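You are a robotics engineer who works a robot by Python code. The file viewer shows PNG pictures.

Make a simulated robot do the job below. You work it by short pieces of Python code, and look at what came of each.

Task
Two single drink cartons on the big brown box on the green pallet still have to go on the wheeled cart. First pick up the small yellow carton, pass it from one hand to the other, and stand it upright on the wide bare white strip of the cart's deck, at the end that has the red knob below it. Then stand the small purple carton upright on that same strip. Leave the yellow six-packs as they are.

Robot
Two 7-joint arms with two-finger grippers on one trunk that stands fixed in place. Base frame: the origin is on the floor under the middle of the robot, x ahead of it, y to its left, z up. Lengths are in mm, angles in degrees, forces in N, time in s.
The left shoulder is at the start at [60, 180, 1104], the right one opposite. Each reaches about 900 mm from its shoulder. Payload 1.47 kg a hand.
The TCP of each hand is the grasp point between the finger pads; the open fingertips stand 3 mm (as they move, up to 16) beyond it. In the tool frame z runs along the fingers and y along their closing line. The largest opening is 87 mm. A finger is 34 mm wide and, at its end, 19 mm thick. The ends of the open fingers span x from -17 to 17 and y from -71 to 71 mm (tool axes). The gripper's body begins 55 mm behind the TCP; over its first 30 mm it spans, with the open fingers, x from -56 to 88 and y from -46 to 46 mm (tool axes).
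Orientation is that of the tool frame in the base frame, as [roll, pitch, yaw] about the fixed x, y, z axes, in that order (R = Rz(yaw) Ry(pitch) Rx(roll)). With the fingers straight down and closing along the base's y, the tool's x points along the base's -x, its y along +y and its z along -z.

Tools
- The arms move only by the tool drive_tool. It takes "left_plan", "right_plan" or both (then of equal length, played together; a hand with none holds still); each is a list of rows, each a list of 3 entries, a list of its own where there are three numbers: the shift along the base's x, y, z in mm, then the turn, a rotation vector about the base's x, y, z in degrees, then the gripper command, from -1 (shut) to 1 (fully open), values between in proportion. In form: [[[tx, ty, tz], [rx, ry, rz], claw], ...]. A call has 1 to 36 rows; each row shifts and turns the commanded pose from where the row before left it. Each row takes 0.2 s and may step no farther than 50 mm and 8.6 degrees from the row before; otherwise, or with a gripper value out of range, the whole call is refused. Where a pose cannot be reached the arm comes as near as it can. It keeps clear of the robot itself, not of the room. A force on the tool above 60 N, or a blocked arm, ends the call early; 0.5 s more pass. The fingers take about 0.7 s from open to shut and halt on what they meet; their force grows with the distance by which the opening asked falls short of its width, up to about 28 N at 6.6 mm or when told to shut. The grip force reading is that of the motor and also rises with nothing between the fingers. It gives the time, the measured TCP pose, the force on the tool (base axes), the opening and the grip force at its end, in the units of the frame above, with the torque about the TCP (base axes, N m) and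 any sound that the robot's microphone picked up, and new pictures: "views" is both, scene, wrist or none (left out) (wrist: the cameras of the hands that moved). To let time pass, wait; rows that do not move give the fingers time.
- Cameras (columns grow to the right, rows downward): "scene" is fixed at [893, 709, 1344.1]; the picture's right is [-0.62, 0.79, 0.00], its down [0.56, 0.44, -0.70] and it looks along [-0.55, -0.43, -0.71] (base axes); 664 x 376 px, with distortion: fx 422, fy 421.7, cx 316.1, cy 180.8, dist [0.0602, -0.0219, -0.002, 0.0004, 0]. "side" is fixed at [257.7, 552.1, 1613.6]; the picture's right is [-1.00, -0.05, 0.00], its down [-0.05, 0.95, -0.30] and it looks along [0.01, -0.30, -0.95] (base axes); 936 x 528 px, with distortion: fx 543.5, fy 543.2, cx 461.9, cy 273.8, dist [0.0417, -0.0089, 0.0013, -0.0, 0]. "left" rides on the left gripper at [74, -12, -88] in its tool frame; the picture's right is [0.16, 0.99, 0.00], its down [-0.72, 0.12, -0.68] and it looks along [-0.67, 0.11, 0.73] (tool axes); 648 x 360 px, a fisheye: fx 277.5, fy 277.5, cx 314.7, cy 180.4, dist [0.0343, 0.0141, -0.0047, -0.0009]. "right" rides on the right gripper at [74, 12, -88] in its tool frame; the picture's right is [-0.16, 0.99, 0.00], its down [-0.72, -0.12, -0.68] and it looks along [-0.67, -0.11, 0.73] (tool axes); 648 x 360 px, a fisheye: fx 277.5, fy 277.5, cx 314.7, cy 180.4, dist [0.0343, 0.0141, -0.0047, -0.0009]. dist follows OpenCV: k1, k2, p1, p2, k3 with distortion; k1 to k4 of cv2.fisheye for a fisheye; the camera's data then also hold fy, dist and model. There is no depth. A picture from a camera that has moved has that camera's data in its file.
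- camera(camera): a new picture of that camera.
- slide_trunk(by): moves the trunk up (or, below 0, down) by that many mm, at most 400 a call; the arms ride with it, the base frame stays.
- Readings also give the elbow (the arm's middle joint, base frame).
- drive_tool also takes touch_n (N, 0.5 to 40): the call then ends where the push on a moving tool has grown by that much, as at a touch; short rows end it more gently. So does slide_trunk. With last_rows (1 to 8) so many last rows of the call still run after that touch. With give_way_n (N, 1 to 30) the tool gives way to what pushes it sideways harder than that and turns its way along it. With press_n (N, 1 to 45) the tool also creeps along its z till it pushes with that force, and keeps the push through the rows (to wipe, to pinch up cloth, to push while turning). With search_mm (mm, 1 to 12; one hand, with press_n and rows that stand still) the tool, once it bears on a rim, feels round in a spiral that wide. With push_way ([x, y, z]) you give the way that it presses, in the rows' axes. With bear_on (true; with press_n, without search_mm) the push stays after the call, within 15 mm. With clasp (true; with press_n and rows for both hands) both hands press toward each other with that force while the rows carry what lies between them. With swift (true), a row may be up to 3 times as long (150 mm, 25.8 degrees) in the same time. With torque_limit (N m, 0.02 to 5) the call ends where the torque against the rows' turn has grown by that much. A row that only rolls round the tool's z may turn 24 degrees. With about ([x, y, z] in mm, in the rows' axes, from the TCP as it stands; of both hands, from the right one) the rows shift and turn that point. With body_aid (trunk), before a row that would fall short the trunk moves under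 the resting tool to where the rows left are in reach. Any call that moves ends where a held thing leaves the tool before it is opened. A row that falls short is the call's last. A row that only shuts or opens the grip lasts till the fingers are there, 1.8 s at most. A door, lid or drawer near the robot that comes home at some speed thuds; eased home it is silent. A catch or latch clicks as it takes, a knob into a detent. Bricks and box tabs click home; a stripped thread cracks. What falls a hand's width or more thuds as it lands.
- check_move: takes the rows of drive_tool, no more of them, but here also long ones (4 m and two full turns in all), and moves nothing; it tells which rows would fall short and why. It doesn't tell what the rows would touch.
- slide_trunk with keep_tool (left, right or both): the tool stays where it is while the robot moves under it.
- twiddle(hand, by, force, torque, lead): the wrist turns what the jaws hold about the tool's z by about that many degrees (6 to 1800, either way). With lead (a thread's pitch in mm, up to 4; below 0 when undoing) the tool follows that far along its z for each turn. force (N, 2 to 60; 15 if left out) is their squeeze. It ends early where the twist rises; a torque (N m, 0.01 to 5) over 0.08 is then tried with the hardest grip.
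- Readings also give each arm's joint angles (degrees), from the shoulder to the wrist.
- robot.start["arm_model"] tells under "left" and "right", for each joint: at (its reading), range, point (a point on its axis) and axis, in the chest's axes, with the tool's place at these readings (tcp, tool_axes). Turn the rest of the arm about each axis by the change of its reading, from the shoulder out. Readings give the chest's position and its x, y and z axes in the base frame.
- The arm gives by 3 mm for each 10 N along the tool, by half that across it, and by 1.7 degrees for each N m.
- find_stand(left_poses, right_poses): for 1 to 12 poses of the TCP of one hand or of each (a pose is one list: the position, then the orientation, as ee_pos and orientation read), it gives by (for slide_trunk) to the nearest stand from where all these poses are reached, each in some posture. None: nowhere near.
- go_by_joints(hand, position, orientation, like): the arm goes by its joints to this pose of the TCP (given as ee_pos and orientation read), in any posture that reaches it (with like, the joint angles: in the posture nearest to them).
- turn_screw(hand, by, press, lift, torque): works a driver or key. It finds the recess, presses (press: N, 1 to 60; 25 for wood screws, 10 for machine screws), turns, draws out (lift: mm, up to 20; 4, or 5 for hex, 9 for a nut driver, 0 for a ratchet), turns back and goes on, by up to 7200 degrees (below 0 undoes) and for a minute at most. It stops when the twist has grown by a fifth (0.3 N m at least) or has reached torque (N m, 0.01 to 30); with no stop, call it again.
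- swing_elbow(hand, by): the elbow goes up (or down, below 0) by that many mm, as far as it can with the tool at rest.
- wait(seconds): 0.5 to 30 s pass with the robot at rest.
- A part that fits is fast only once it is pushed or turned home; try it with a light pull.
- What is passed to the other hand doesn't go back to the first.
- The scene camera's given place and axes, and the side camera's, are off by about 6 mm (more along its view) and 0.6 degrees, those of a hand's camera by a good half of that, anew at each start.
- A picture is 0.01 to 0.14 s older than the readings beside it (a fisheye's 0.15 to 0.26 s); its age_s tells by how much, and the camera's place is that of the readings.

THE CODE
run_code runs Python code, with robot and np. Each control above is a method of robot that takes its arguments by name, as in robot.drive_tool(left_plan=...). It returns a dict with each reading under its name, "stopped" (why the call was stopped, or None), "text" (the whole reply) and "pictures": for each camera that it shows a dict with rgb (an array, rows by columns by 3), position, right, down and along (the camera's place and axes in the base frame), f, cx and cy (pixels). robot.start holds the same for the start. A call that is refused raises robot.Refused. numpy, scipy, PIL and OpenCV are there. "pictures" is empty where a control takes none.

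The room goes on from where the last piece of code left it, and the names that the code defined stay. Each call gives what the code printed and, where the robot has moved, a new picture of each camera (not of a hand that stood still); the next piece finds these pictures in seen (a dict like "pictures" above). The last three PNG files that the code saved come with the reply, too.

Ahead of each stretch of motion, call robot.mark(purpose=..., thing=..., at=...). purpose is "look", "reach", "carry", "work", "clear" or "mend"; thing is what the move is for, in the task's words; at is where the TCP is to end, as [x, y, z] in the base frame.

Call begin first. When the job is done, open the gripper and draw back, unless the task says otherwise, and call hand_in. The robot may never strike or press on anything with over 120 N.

Request:
begin()

```text
The code runs in /workdir/runs/start0.
t: 0.0
left_ee_pos: [316.5, 481.2, 926.5]
left_orientation: [179.9, 0.0, -179.9]
left_contact_force: [-0.4, 0.0, 0.0]
left_moment: [-0.01, -0.04, -0.03]
left_finger_gap: 87.0
left_finger_force: 0.0
left_joint angles: [39.0, 14.6, -9.2, 123.9, -23.5, 28.6, -28.2]
left_elbow: [156.6, 373.9, 1397.4]
right_ee_pos: [532.6, 12.2, 912.8]
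right_orientation: [-180.0, 0.1, 179.9]
right_contact_force: [0.5, 0.7, -0.9]
right_moment: [-0.02, 0.03, 0.02]
right_finger_gap: 86.8
right_finger_force: 0.2
right_joint angles: [-26.3, 50.3, -7.3, 99.3, -20.6, 39.9, 38.2]
right_elbow: [332.8, -124.7, 1341.8]
trunk travel left (down, up): [-104.0, 126.0]
chest position: [30.2, -0.3, 1103.3]
chest axes: [[1.0, 0.0, 0.0], [0.0, 1.0, 0.0], [0.0, 0.0, 1.0]]
at 0 s; pictures: scene, right, left, side
```

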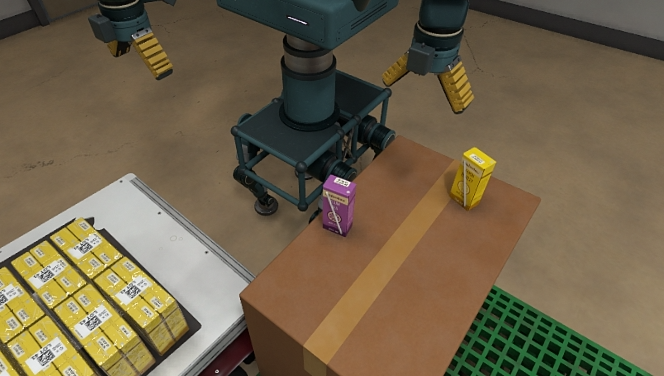

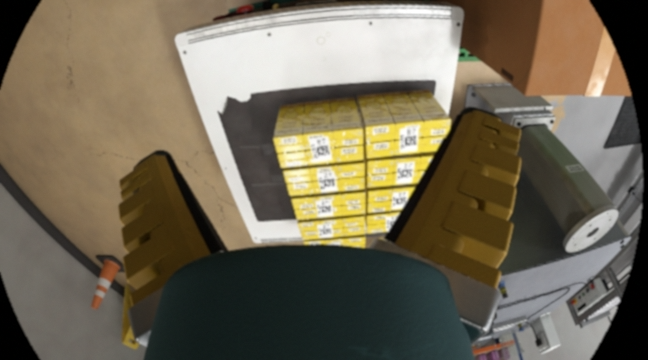

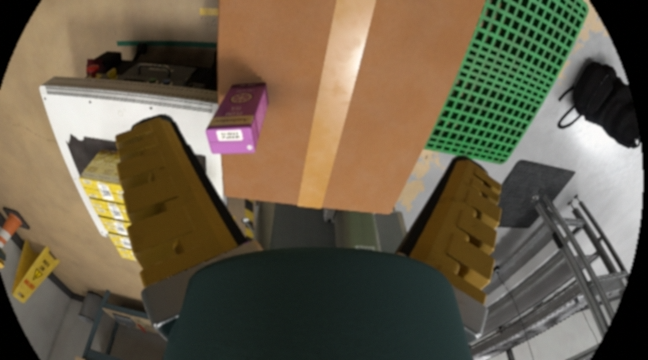

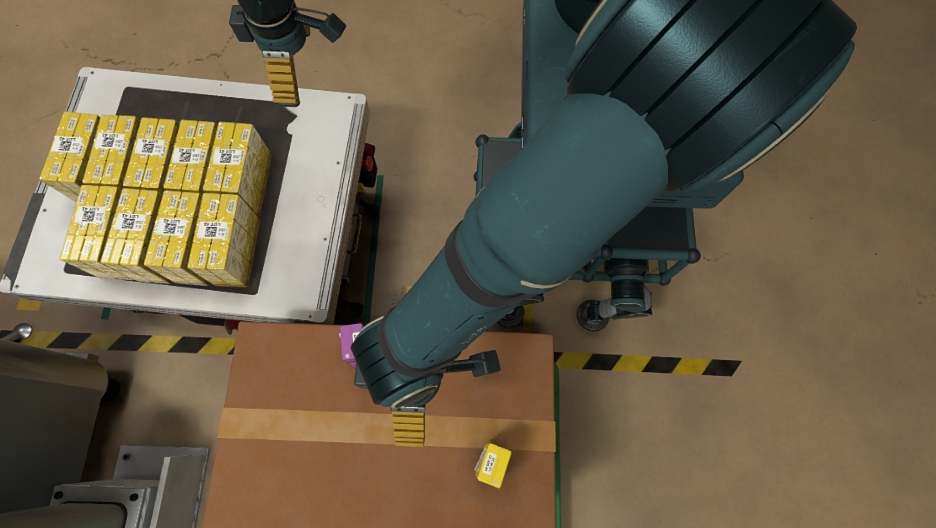

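```python
import cv2, json
from PIL import Image
S=robot.start
print([k for k in S])
for k,p in S['pictures'].items():
    print(k,{a:(b if a!='rgb' else b.shape) for a,b in p.items()})
print(S['arm_model'])
print(S['text'])
def save(img,name,scale=1,crop=None):
    if crop: img=img[crop[1]:crop[3],crop[0]:crop[2]]
    im=cv2.resize(img,None,fx=scale,fy=scale,interpolation=cv2.INTER_CUBIC)
    Image.fromarray(im).save(name)
P0=S['pictures']
save(P0['scene']['rgb'],'a.png',2.5)
save(P0['side']['rgb'],'b.png',2)
```

```text
['stopped', 'text', 't', 'left_ee_pos', 'left_orientation', 'left_contact_force', 'left_moment', 'left_finger_gap', 'left_finger_force', 'left_joint angles', 'left_elbow', 'right_ee_pos', 'right_orientation', 'right_contact_force', 'right_moment', 'right_finger_gap', 'right_finger_force', 'right_joint angles', 'right_elbow', 'trunk travel left (down, up)', 'chest position', 'chest axes', 'pictures', 'arm_model']
scene {'position': array([ 893. ,  709. , 1344.1]), 'right': array([-0.6169,  0.787 ,  0.    ]), 'down': array([ 0.5603,  0.4392, -0.7022]), 'along': array([-0.5527, -0.4332, -0.712 ]), 'f': 422.0, 'cx': 316.1, 'cy': 180.8, 'fy': 421.7, 'dist': array([ 0.0602, -0.0219, -0.002 ,  0.0004,  0.    ]), 'model': 'radial', 'age_s': 0.015, 'rgb': (376, 664, 3)}
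right {'position': array([ 458.9,   23.8, 1001.1]), 'right': array([ 1.578e-01,  9.874e-01, -1.000e-04]), 'down': array([ 0.7246, -0.1157,  0.6794]), 'along': array([ 0.6708, -0.1073, -0.7338]), 'f': 277.5, 'cx': 314.7, 'cy': 180.4, 'fy': 277.5, 'dist': array([ 0.0343,  0.0141, -0.0047, -0.0009]), 'model': 'fisheye', 'age_s': 0.211, 'rgb': (360, 648, 3)}
left {'position': array([ 242.1,  467.6, 1014.2]), 'right': array([-1.577e-01,  9.874e-01, -2.000e-04]), 'down': array([0.7229, 0.1156, 0.6813]), 'along': array([ 0.6727,  0.1073, -0.7321]), 'f': 277.5, 'cx': 314.7, 'cy': 180.4, 'fy': 277.5, 'dist': array([ 0.0343,  0.0141, -0.0047, -0.0009]), 'model': 'fisheye', 'age_s': 0.157, 'rgb': (360, 648, 3)}
side {'position': array([ 257.7,  552.1, 1613.6]), 'right': array([-0.9988, -0.0487,  0.    ]), 'down': array([-0.0464,  0.9527, -0.3005]), 'along': array([ 0.0146, -0.3001, -0.9538]), 'f': 543.5, 'cx': 461.9, 'cy': 273.8, 'fy': 543.2, 'dist': array([ 0.0417, -0.0089,  0.0013, -0.    ,  0.    ]), 'model': 'radial', 'age_s': 0.02, 'rgb': (528, 936, 3)}
{'left': {'at': [39.03, 14.65, -9.25, 123.93, -23.53, 28.6, -28.22], 'range': [[-129.0, 129.0], [-84.0, 118.0], [-147.0, 147.0], [2.0, 147.0], [-164.0, 164.0], [-115.0, 115.0], [-172.0, 172.0]], 'point': [[30.0, 122.9, -155.6], [30.0, 179.7, 0.0], [51.5, 232.3, 93.3], [125.5, 377.3, 292.8], [190.4, 429.1, 214.9], [286.8, 480.8, 14.3], [286.8, 480.8, -55.7]], 'axis': [[0.0, 0.3429, 0.9394], [-0.6298, 0.7297, -0.2664], [-0.1964, -0.4813, -0.8543], [-0.7423, 0.6422, -0.1912], [-0.4219, -0.2264, 0.8779], [-0.4728, 0.8812, 0.0], [0.0, 0.0, 1.0]], 'slides': [False, False, False, False, False, False, False], 'tcp': [286.8, 480.8, -178.1], 'tool_axes': [[-1.0, 0.0, 0.0], [0.0, 1.0, 0.0], [0.0, 0.0, -1.0]]}, 'right': {'at': [-26.31, 50.34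, -7.3, 99.32, -20.58, 39.88, 38.2], 'range': [[-129.0, 129.0], [-84.0, 118.0], [-147.0, 147.0], [2.0, 147.0], [-164.0, 164.0], [-115.0, 115.0], [-172.0, 172.0]], 'point': [[30.0, -122.9, -155.6], [30.0, -179.7, 0.0], [105.4, -168.6, 78.3], [304.6, -127.0, 236.1], [388.1, -78.1, 176.1], [503.2, 12.5, 0.7], [503.2, 12.5, -69.3]], 'axis': [[0.0, 0.3429, -0.9394], [-0.4432, 0.8421, 0.3074], [0.6901, 0.1016, 0.7166], [-0.367, 0.9025, 0.2254], [0.5038, 0.3965, -0.7674], [-0.6184, 0.7859, 0.0], [-0.0001, 0.0, -1.0]], 'slides': [False, False, False, False, False, False, False], 'tcp': [503.2, 12.5, -191.7], 'tool_axes': [[-1.0, 0.0001, 0.0001], [0.0001, 1.0, 0.0], [-0.0001, 0.0, -1.0]]}}
t: 0.0
left_ee_pos: [316.5, 481.2, 926.5]
left_orientation: [179.9, 0.0, -179.9]
left_contact_force: [-0.4, 0.0, 0.0]
left_moment: [-0.01, -0.04, -0.03]
left_finger_gap: 87.0
left_finger_force: 0.0
left_joint angles: [39.0, 14.6, -9.2, 123.9, -23.5, 28.6, -28.2]
left_elbow: [156.6, 373.9, 1397.4]
right_ee_pos: [532.6, 12.2, 912.8]
right_orientation: [-180.0, 0.1, 179.9]
right_contact_force: [0.5, 0.7, -0.9]
right_moment: [-0.02, 0.03, 0.02]
right_finger_gap: 86.8
right_finger_force: 0.2
right_joint angles: [-26.3, 50.3, -7.3, 99.3, -20.6, 39.9, 38.2]
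right_elbow: [332.8, -124.7, 1341.8]
trunk travel left (down, up): [-104.0, 126.0]
chest position: [30.2, -0.3, 1103.3]
chest axes: [[1.0, 0.0, 0.0], [0.0, 1.0, 0.0], [0.0, 0.0, 1.0]]
at 0 s; pictures: a.png, b.png
```

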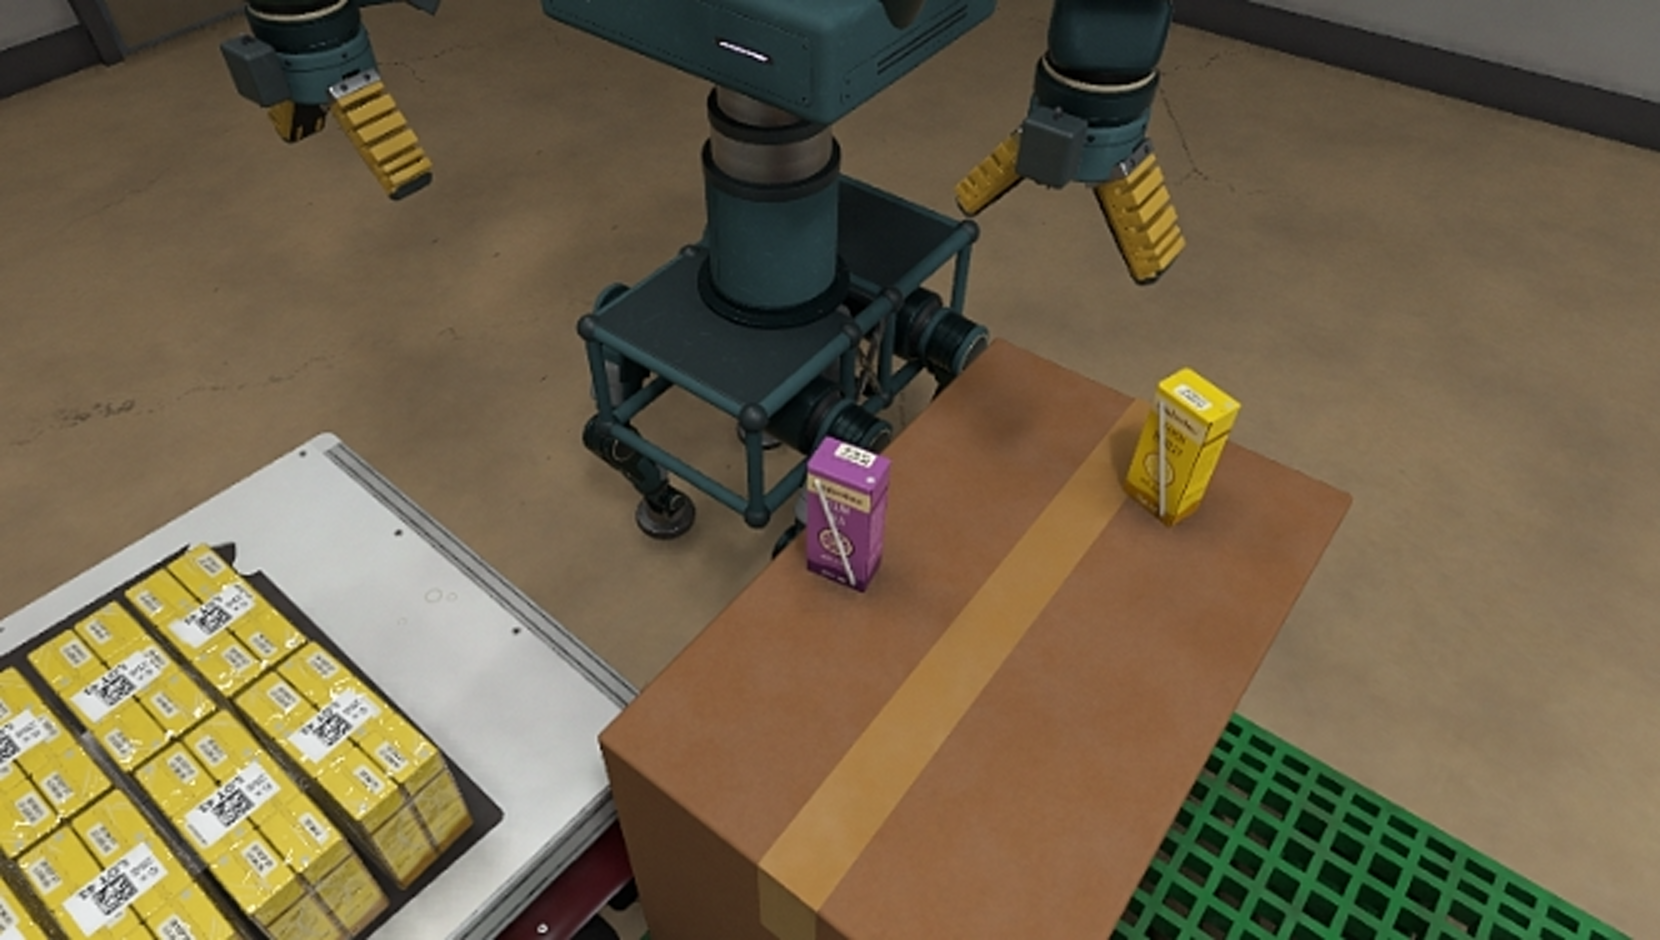

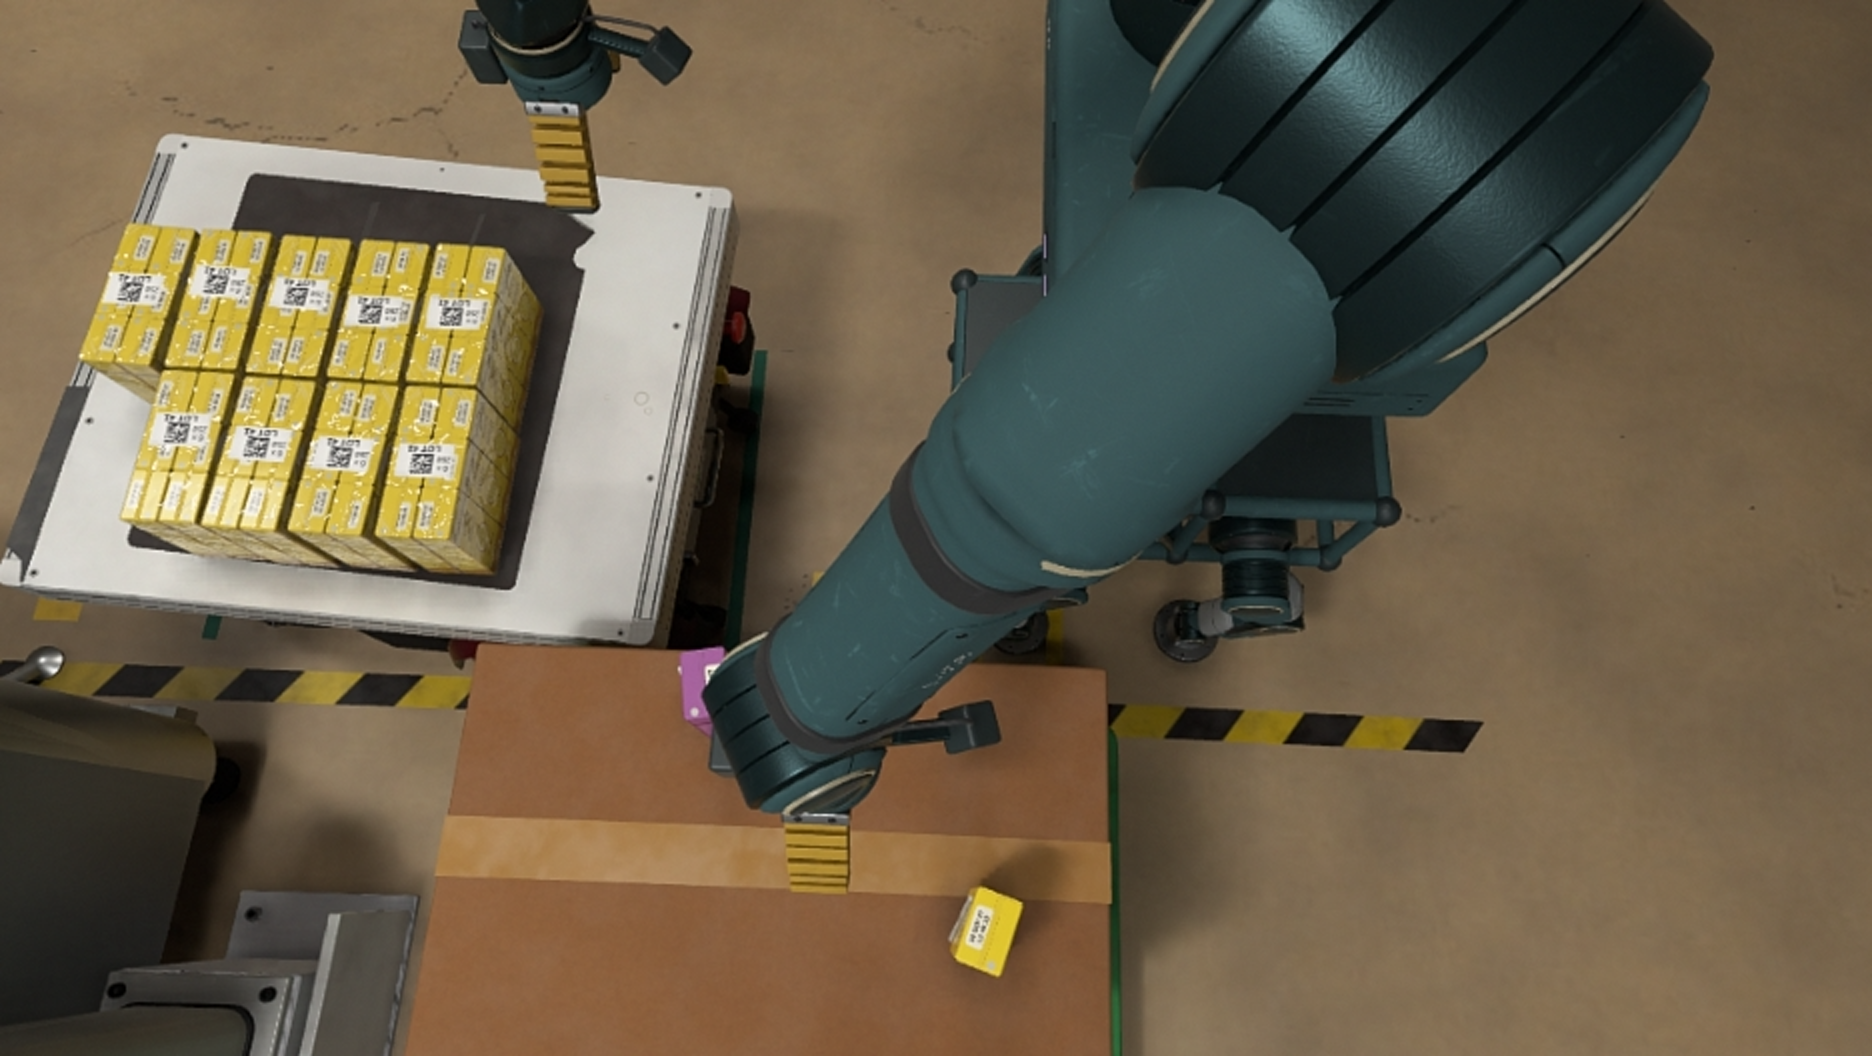

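```python
from scipy.spatial.transform import Rotation as Rot
from scipy.optimize import least_squares
np.set_printoptions(precision=2,suppress=True,linewidth=160)
def Kof(p): return np.array([[p['f'],0,p['cx']],[0,p.get('fy',p['f']),p['cy']],[0,0,1.]])
def Rof(p): return np.array([p['right'],p['down'],p['along']],float)
def ray(p,uv):
    pts=np.array(uv,float).reshape(1,1,2)
    if p['model']=='fisheye': n=cv2.fisheye.undistortPoints(pts,Kof(p),np.array(p['dist'],float))
    else: n=cv2.undistortPoints(pts,Kof(p),np.array(p['dist'],float))
    d=Rof(p).T@np.array([n[0,0,0],n[0,0,1],1.]); return np.array(p['position'],float),d/np.linalg.norm(d)
def proj(p,X):
    X=np.array(X,float).reshape(-1,3); c=(X-np.array(p['position']))@Rof(p).T
    if p['model']=='fisheye':
        r=np.hypot(c[:,0],c[:,1]); th=np.arctan2(r,c[:,2]); k=p['dist']
        td=th*(1+k[0]*th**2+k[1]*th**4+k[2]*th**6+k[3]*th**8)
        uv=np.stack([p['f']*td*c[:,0]/np.maximum(r,1e-9)+p['cx'],p['fy']*td*c[:,1]/np.maximum(r,1e-9)+p['cy']],1)
        return uv
    uv,_=cv2.projectPoints(c.reshape(-1,1,3),np.zeros(3),np.zeros(3),Kof(p),np.array(p['dist'],float)); return uv.reshape(-1,2)
def onz(p,uv,z):
    o,d=ray(p,uv); return o+d*(z-o[2])/d[2]
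def tri(*obs):
    A=np.zeros((3,3));b=np.zeros(3);rs=[]
    for p,uv in obs:
        o,d=ray(p,uv);M=np.eye(3)-np.outer(d,d);A+=M;b+=M@o;rs.append((o,M))
    X=np.linalg.solve(A,b); return X,[round(float(np.linalg.norm(M@(X-o))),1) for o,M in rs]
def zoom(p,crop,s,grid=10):
    img=p['rgb'] if isinstance(p,dict) else p
    x0,y0,x1,y1=crop
    im=cv2.resize(img[y0:y1,x0:x1],None,fx=s,fy=s,interpolation=cv2.INTER_CUBIC).copy()
    if grid:
        for x in range((x0//grid+1)*grid,x1,grid):
            X=int((x-x0+.5)*s); cv2.line(im,(X,0),(X,8),(255,255,255),1); cv2.putText(im,str(x),(X-12,20),0,0.4,(255,255,255),1)
        for y in range((y0//grid+1)*grid,y1,grid):
            Y=int((y-y0+.5)*s); cv2.line(im,(0,Y),(8,Y),(255,255,255),1); cv2.putText(im,str(y),(10,Y+4),0,0.4,(255,255,255),1)
    return im
def unz(crop,s,xy): return ((xy[0]+.5)/s-.5+crop[0],(xy[1]+.5)/s-.5+crop[1])
def hcat(*ims):
    h=max(i.shape[0] for i in ims); return np.concatenate([np.pad(i,((0,h-i.shape[0]),(0,0),(0,0))) for i in ims],1)
def avg(cam,n=6):
    ps=[robot.camera(camera=cam)['pictures'][cam] for i in range(n)]
    p=dict(ps[0]); p['rgb']=np.mean([q['rgb'].astype(float) for q in ps],0).round().astype(np.uint8); return p
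A={c:avg(c,4) for c in ['scene','side','left','right']}
Image.fromarray(hcat(zoom(A['scene'],(435,135,515,220),10),zoom(A['side'],(455,425,535,505),10))).save('a.png')
Image.fromarray(hcat(zoom(A['scene'],(300,165,380,245),10),zoom(A['left'],(195,75,285,165),9))).save('b.png')
Image.fromarray(hcat(zoom(A['side'],(310,300,390,380),10),zoom(A['side'],(330,80,410,220),6))).save('c.png')
print(robot.camera(camera='side')['text'])
```

```text
taken
at 0 s; pictures: a.png, b.png, c.png
```

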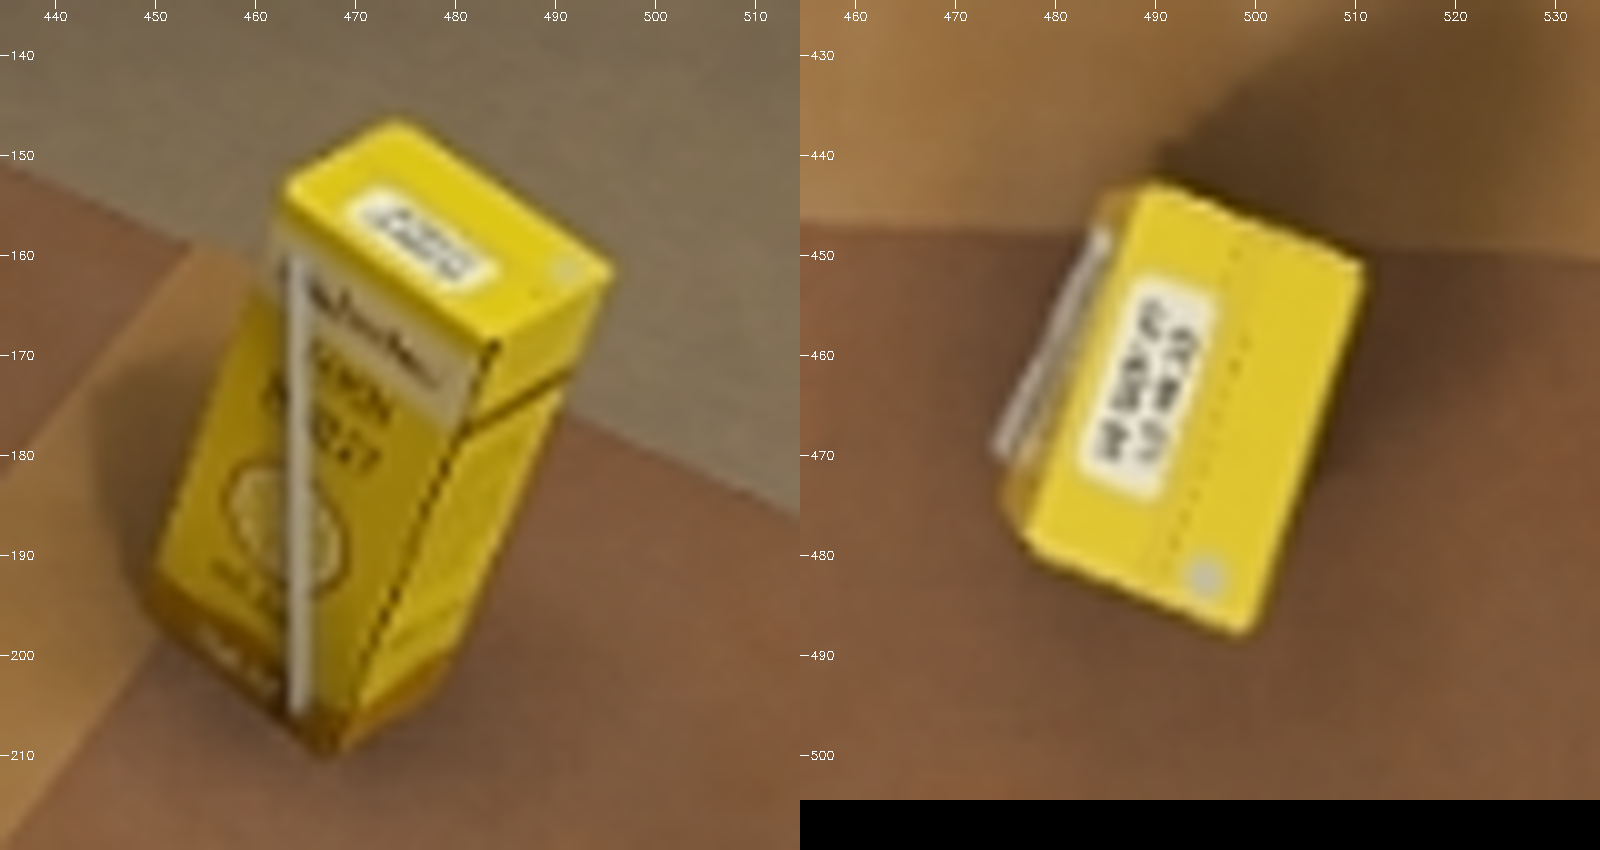

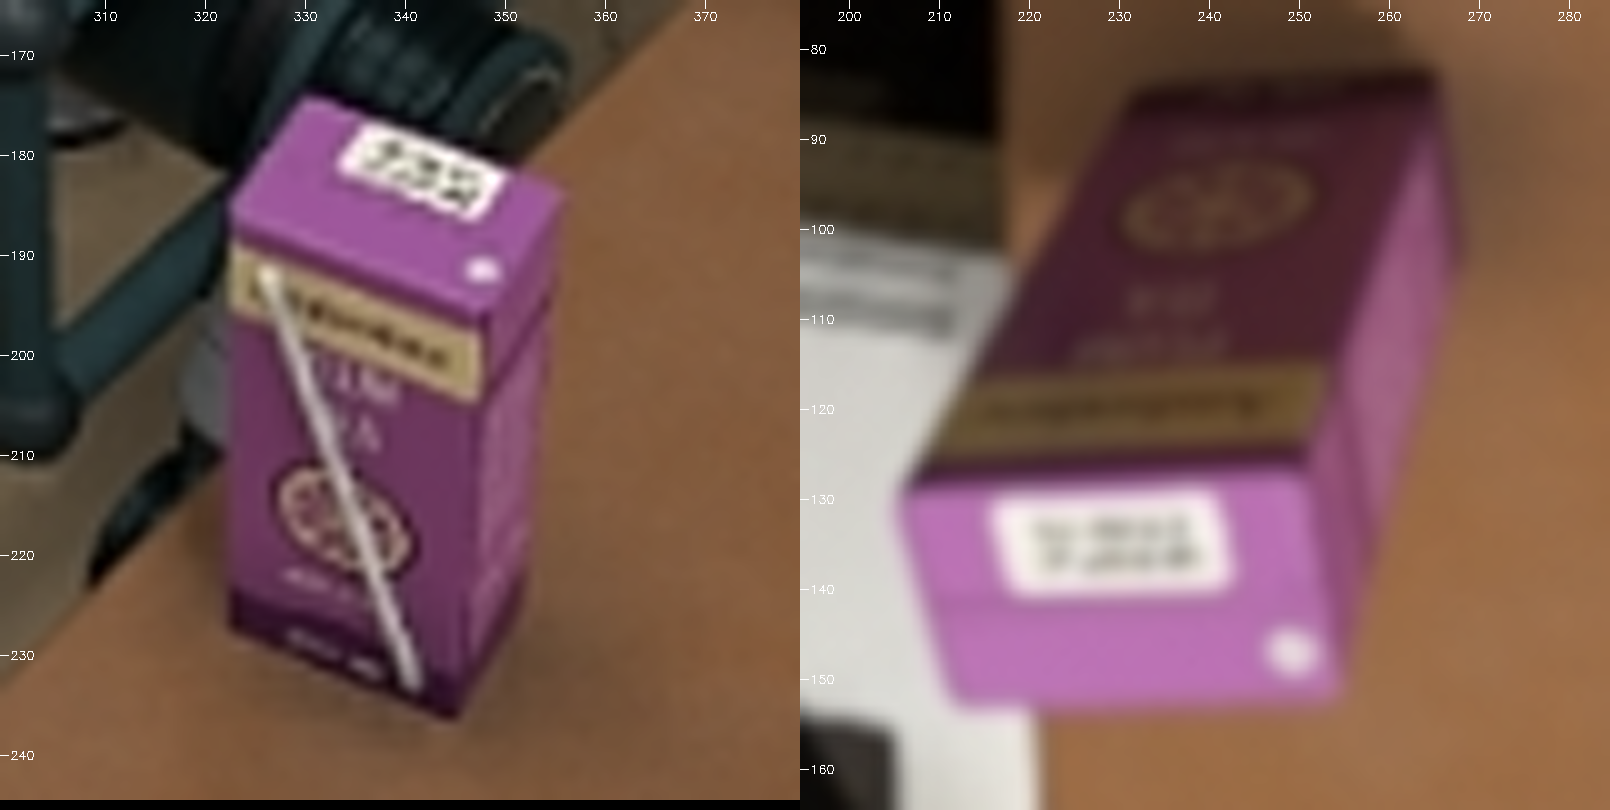

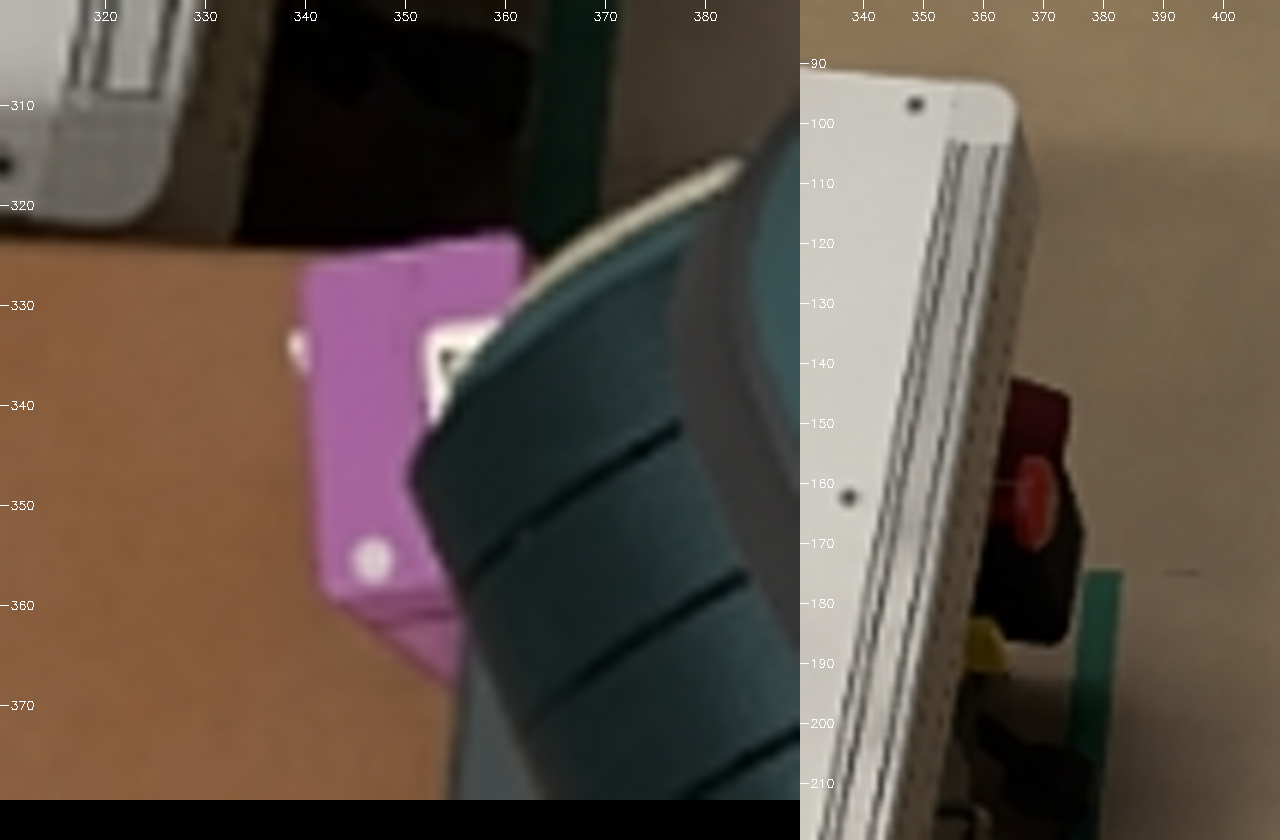

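```python
Image.fromarray(zoom(A['scene'],(0,160,280,376),6,20)).save('a.png')
Image.fromarray(zoom(A['right'],(160,0,480,260),5,20)).save('b.png')
Image.fromarray(zoom(A['side'],(200,70,400,340),5,20)).save('c.png')
```

```text
at 0 s; pictures: a.png, b.png, c.png
```

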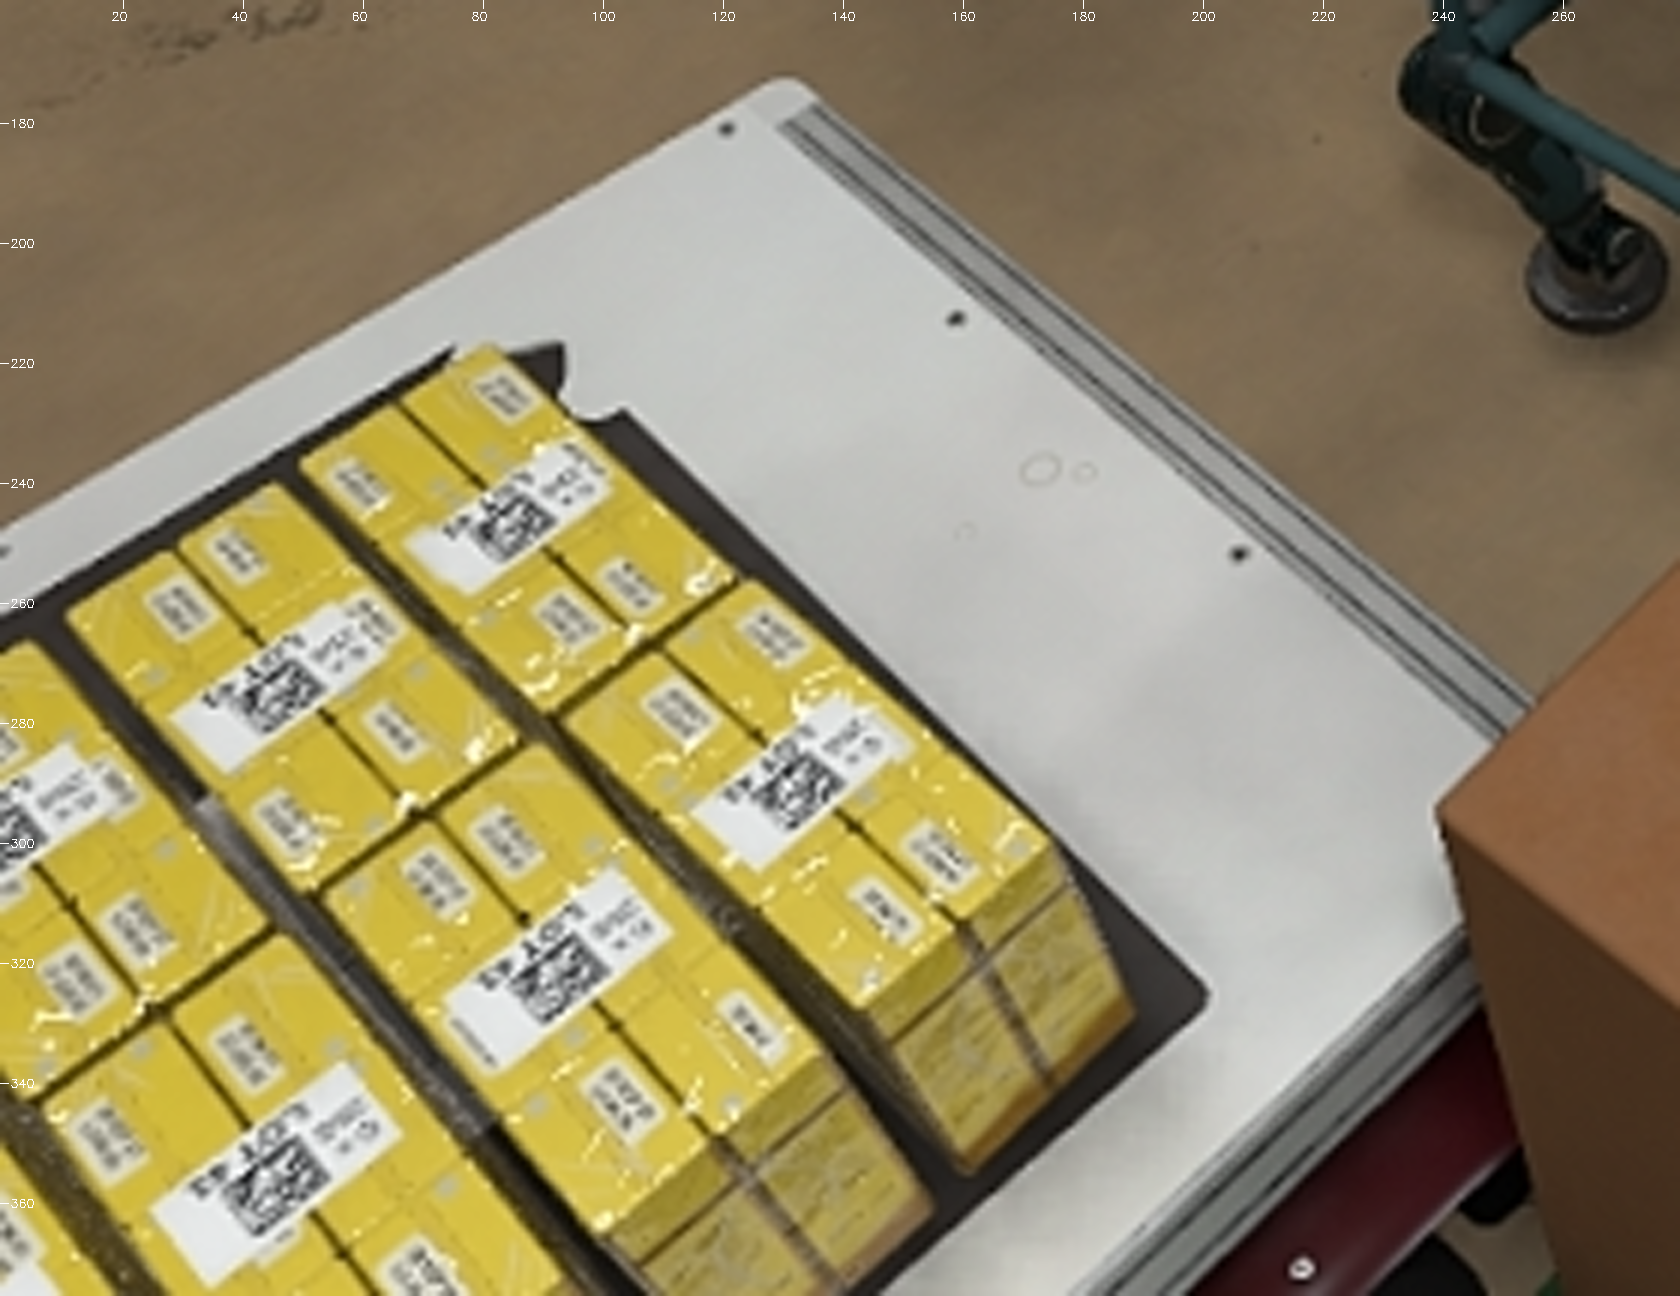

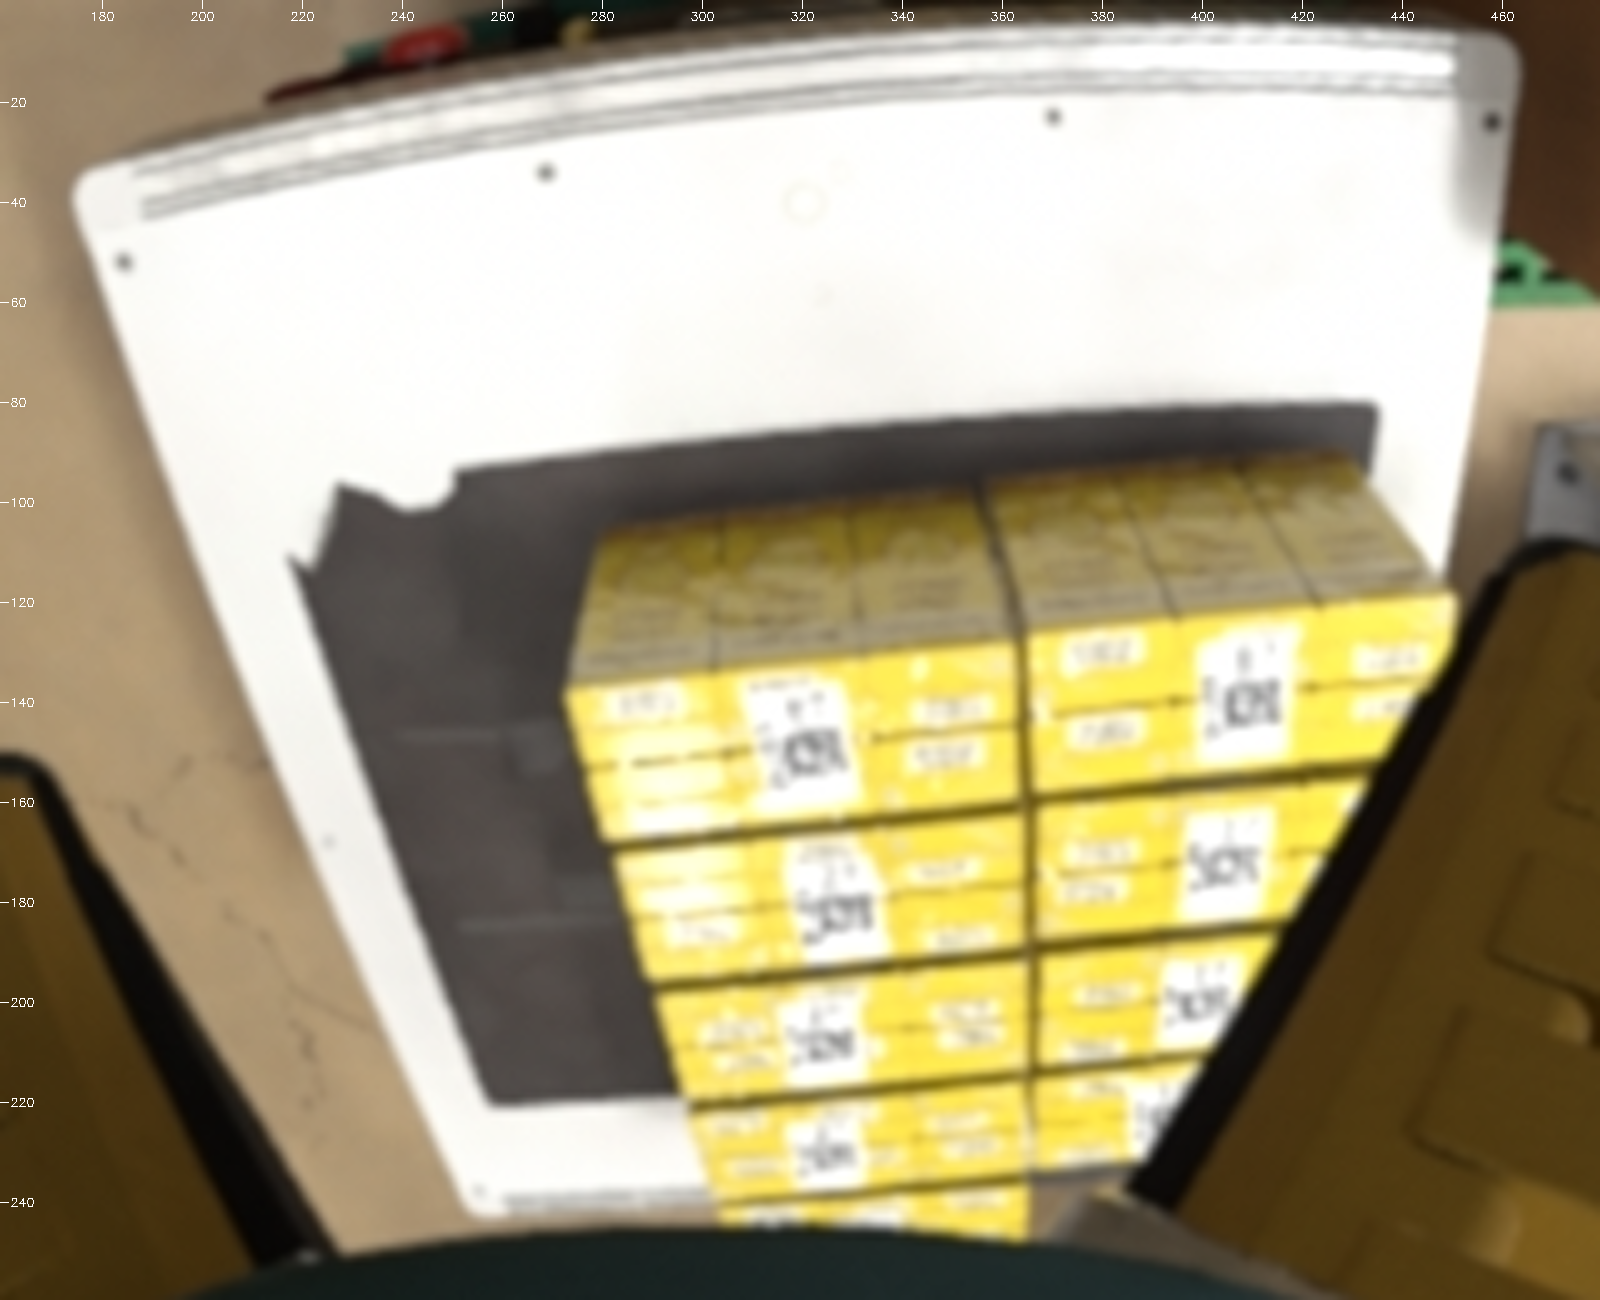

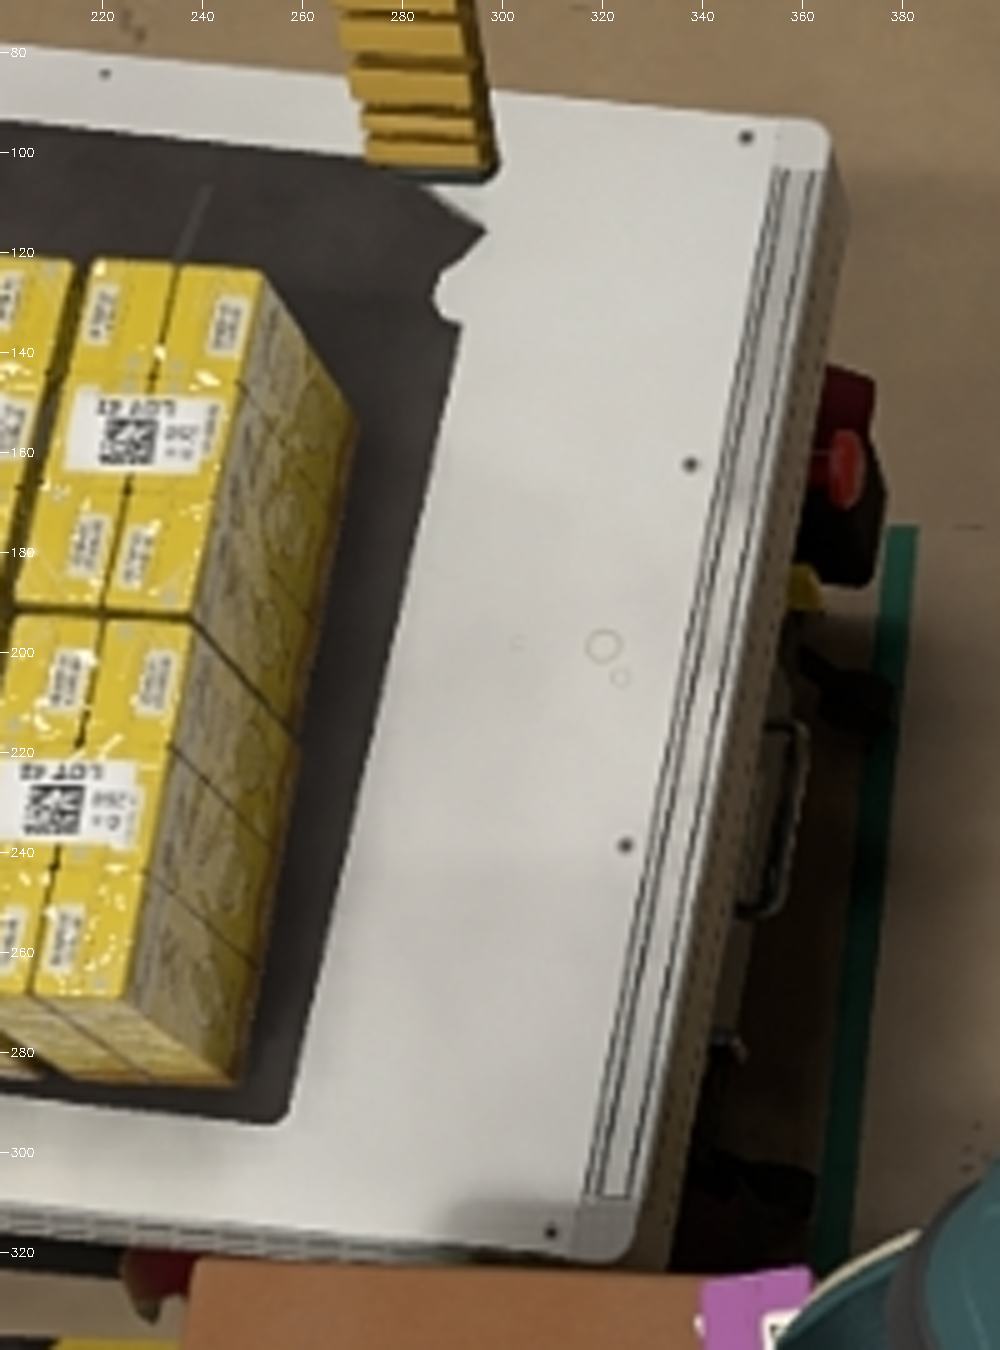

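```python
Image.fromarray(zoom(A['left'],(20,40,260,270),6,20)).save('a.png')
Image.fromarray(zoom(A['left'],(200,0,520,240),5,20)).save('b.png')
Image.fromarray(zoom(A['side'],(190,300,580,528),4,20)).save('c.png')
```

```text
at 0 s; pictures: a.png, b.png, c.png
```

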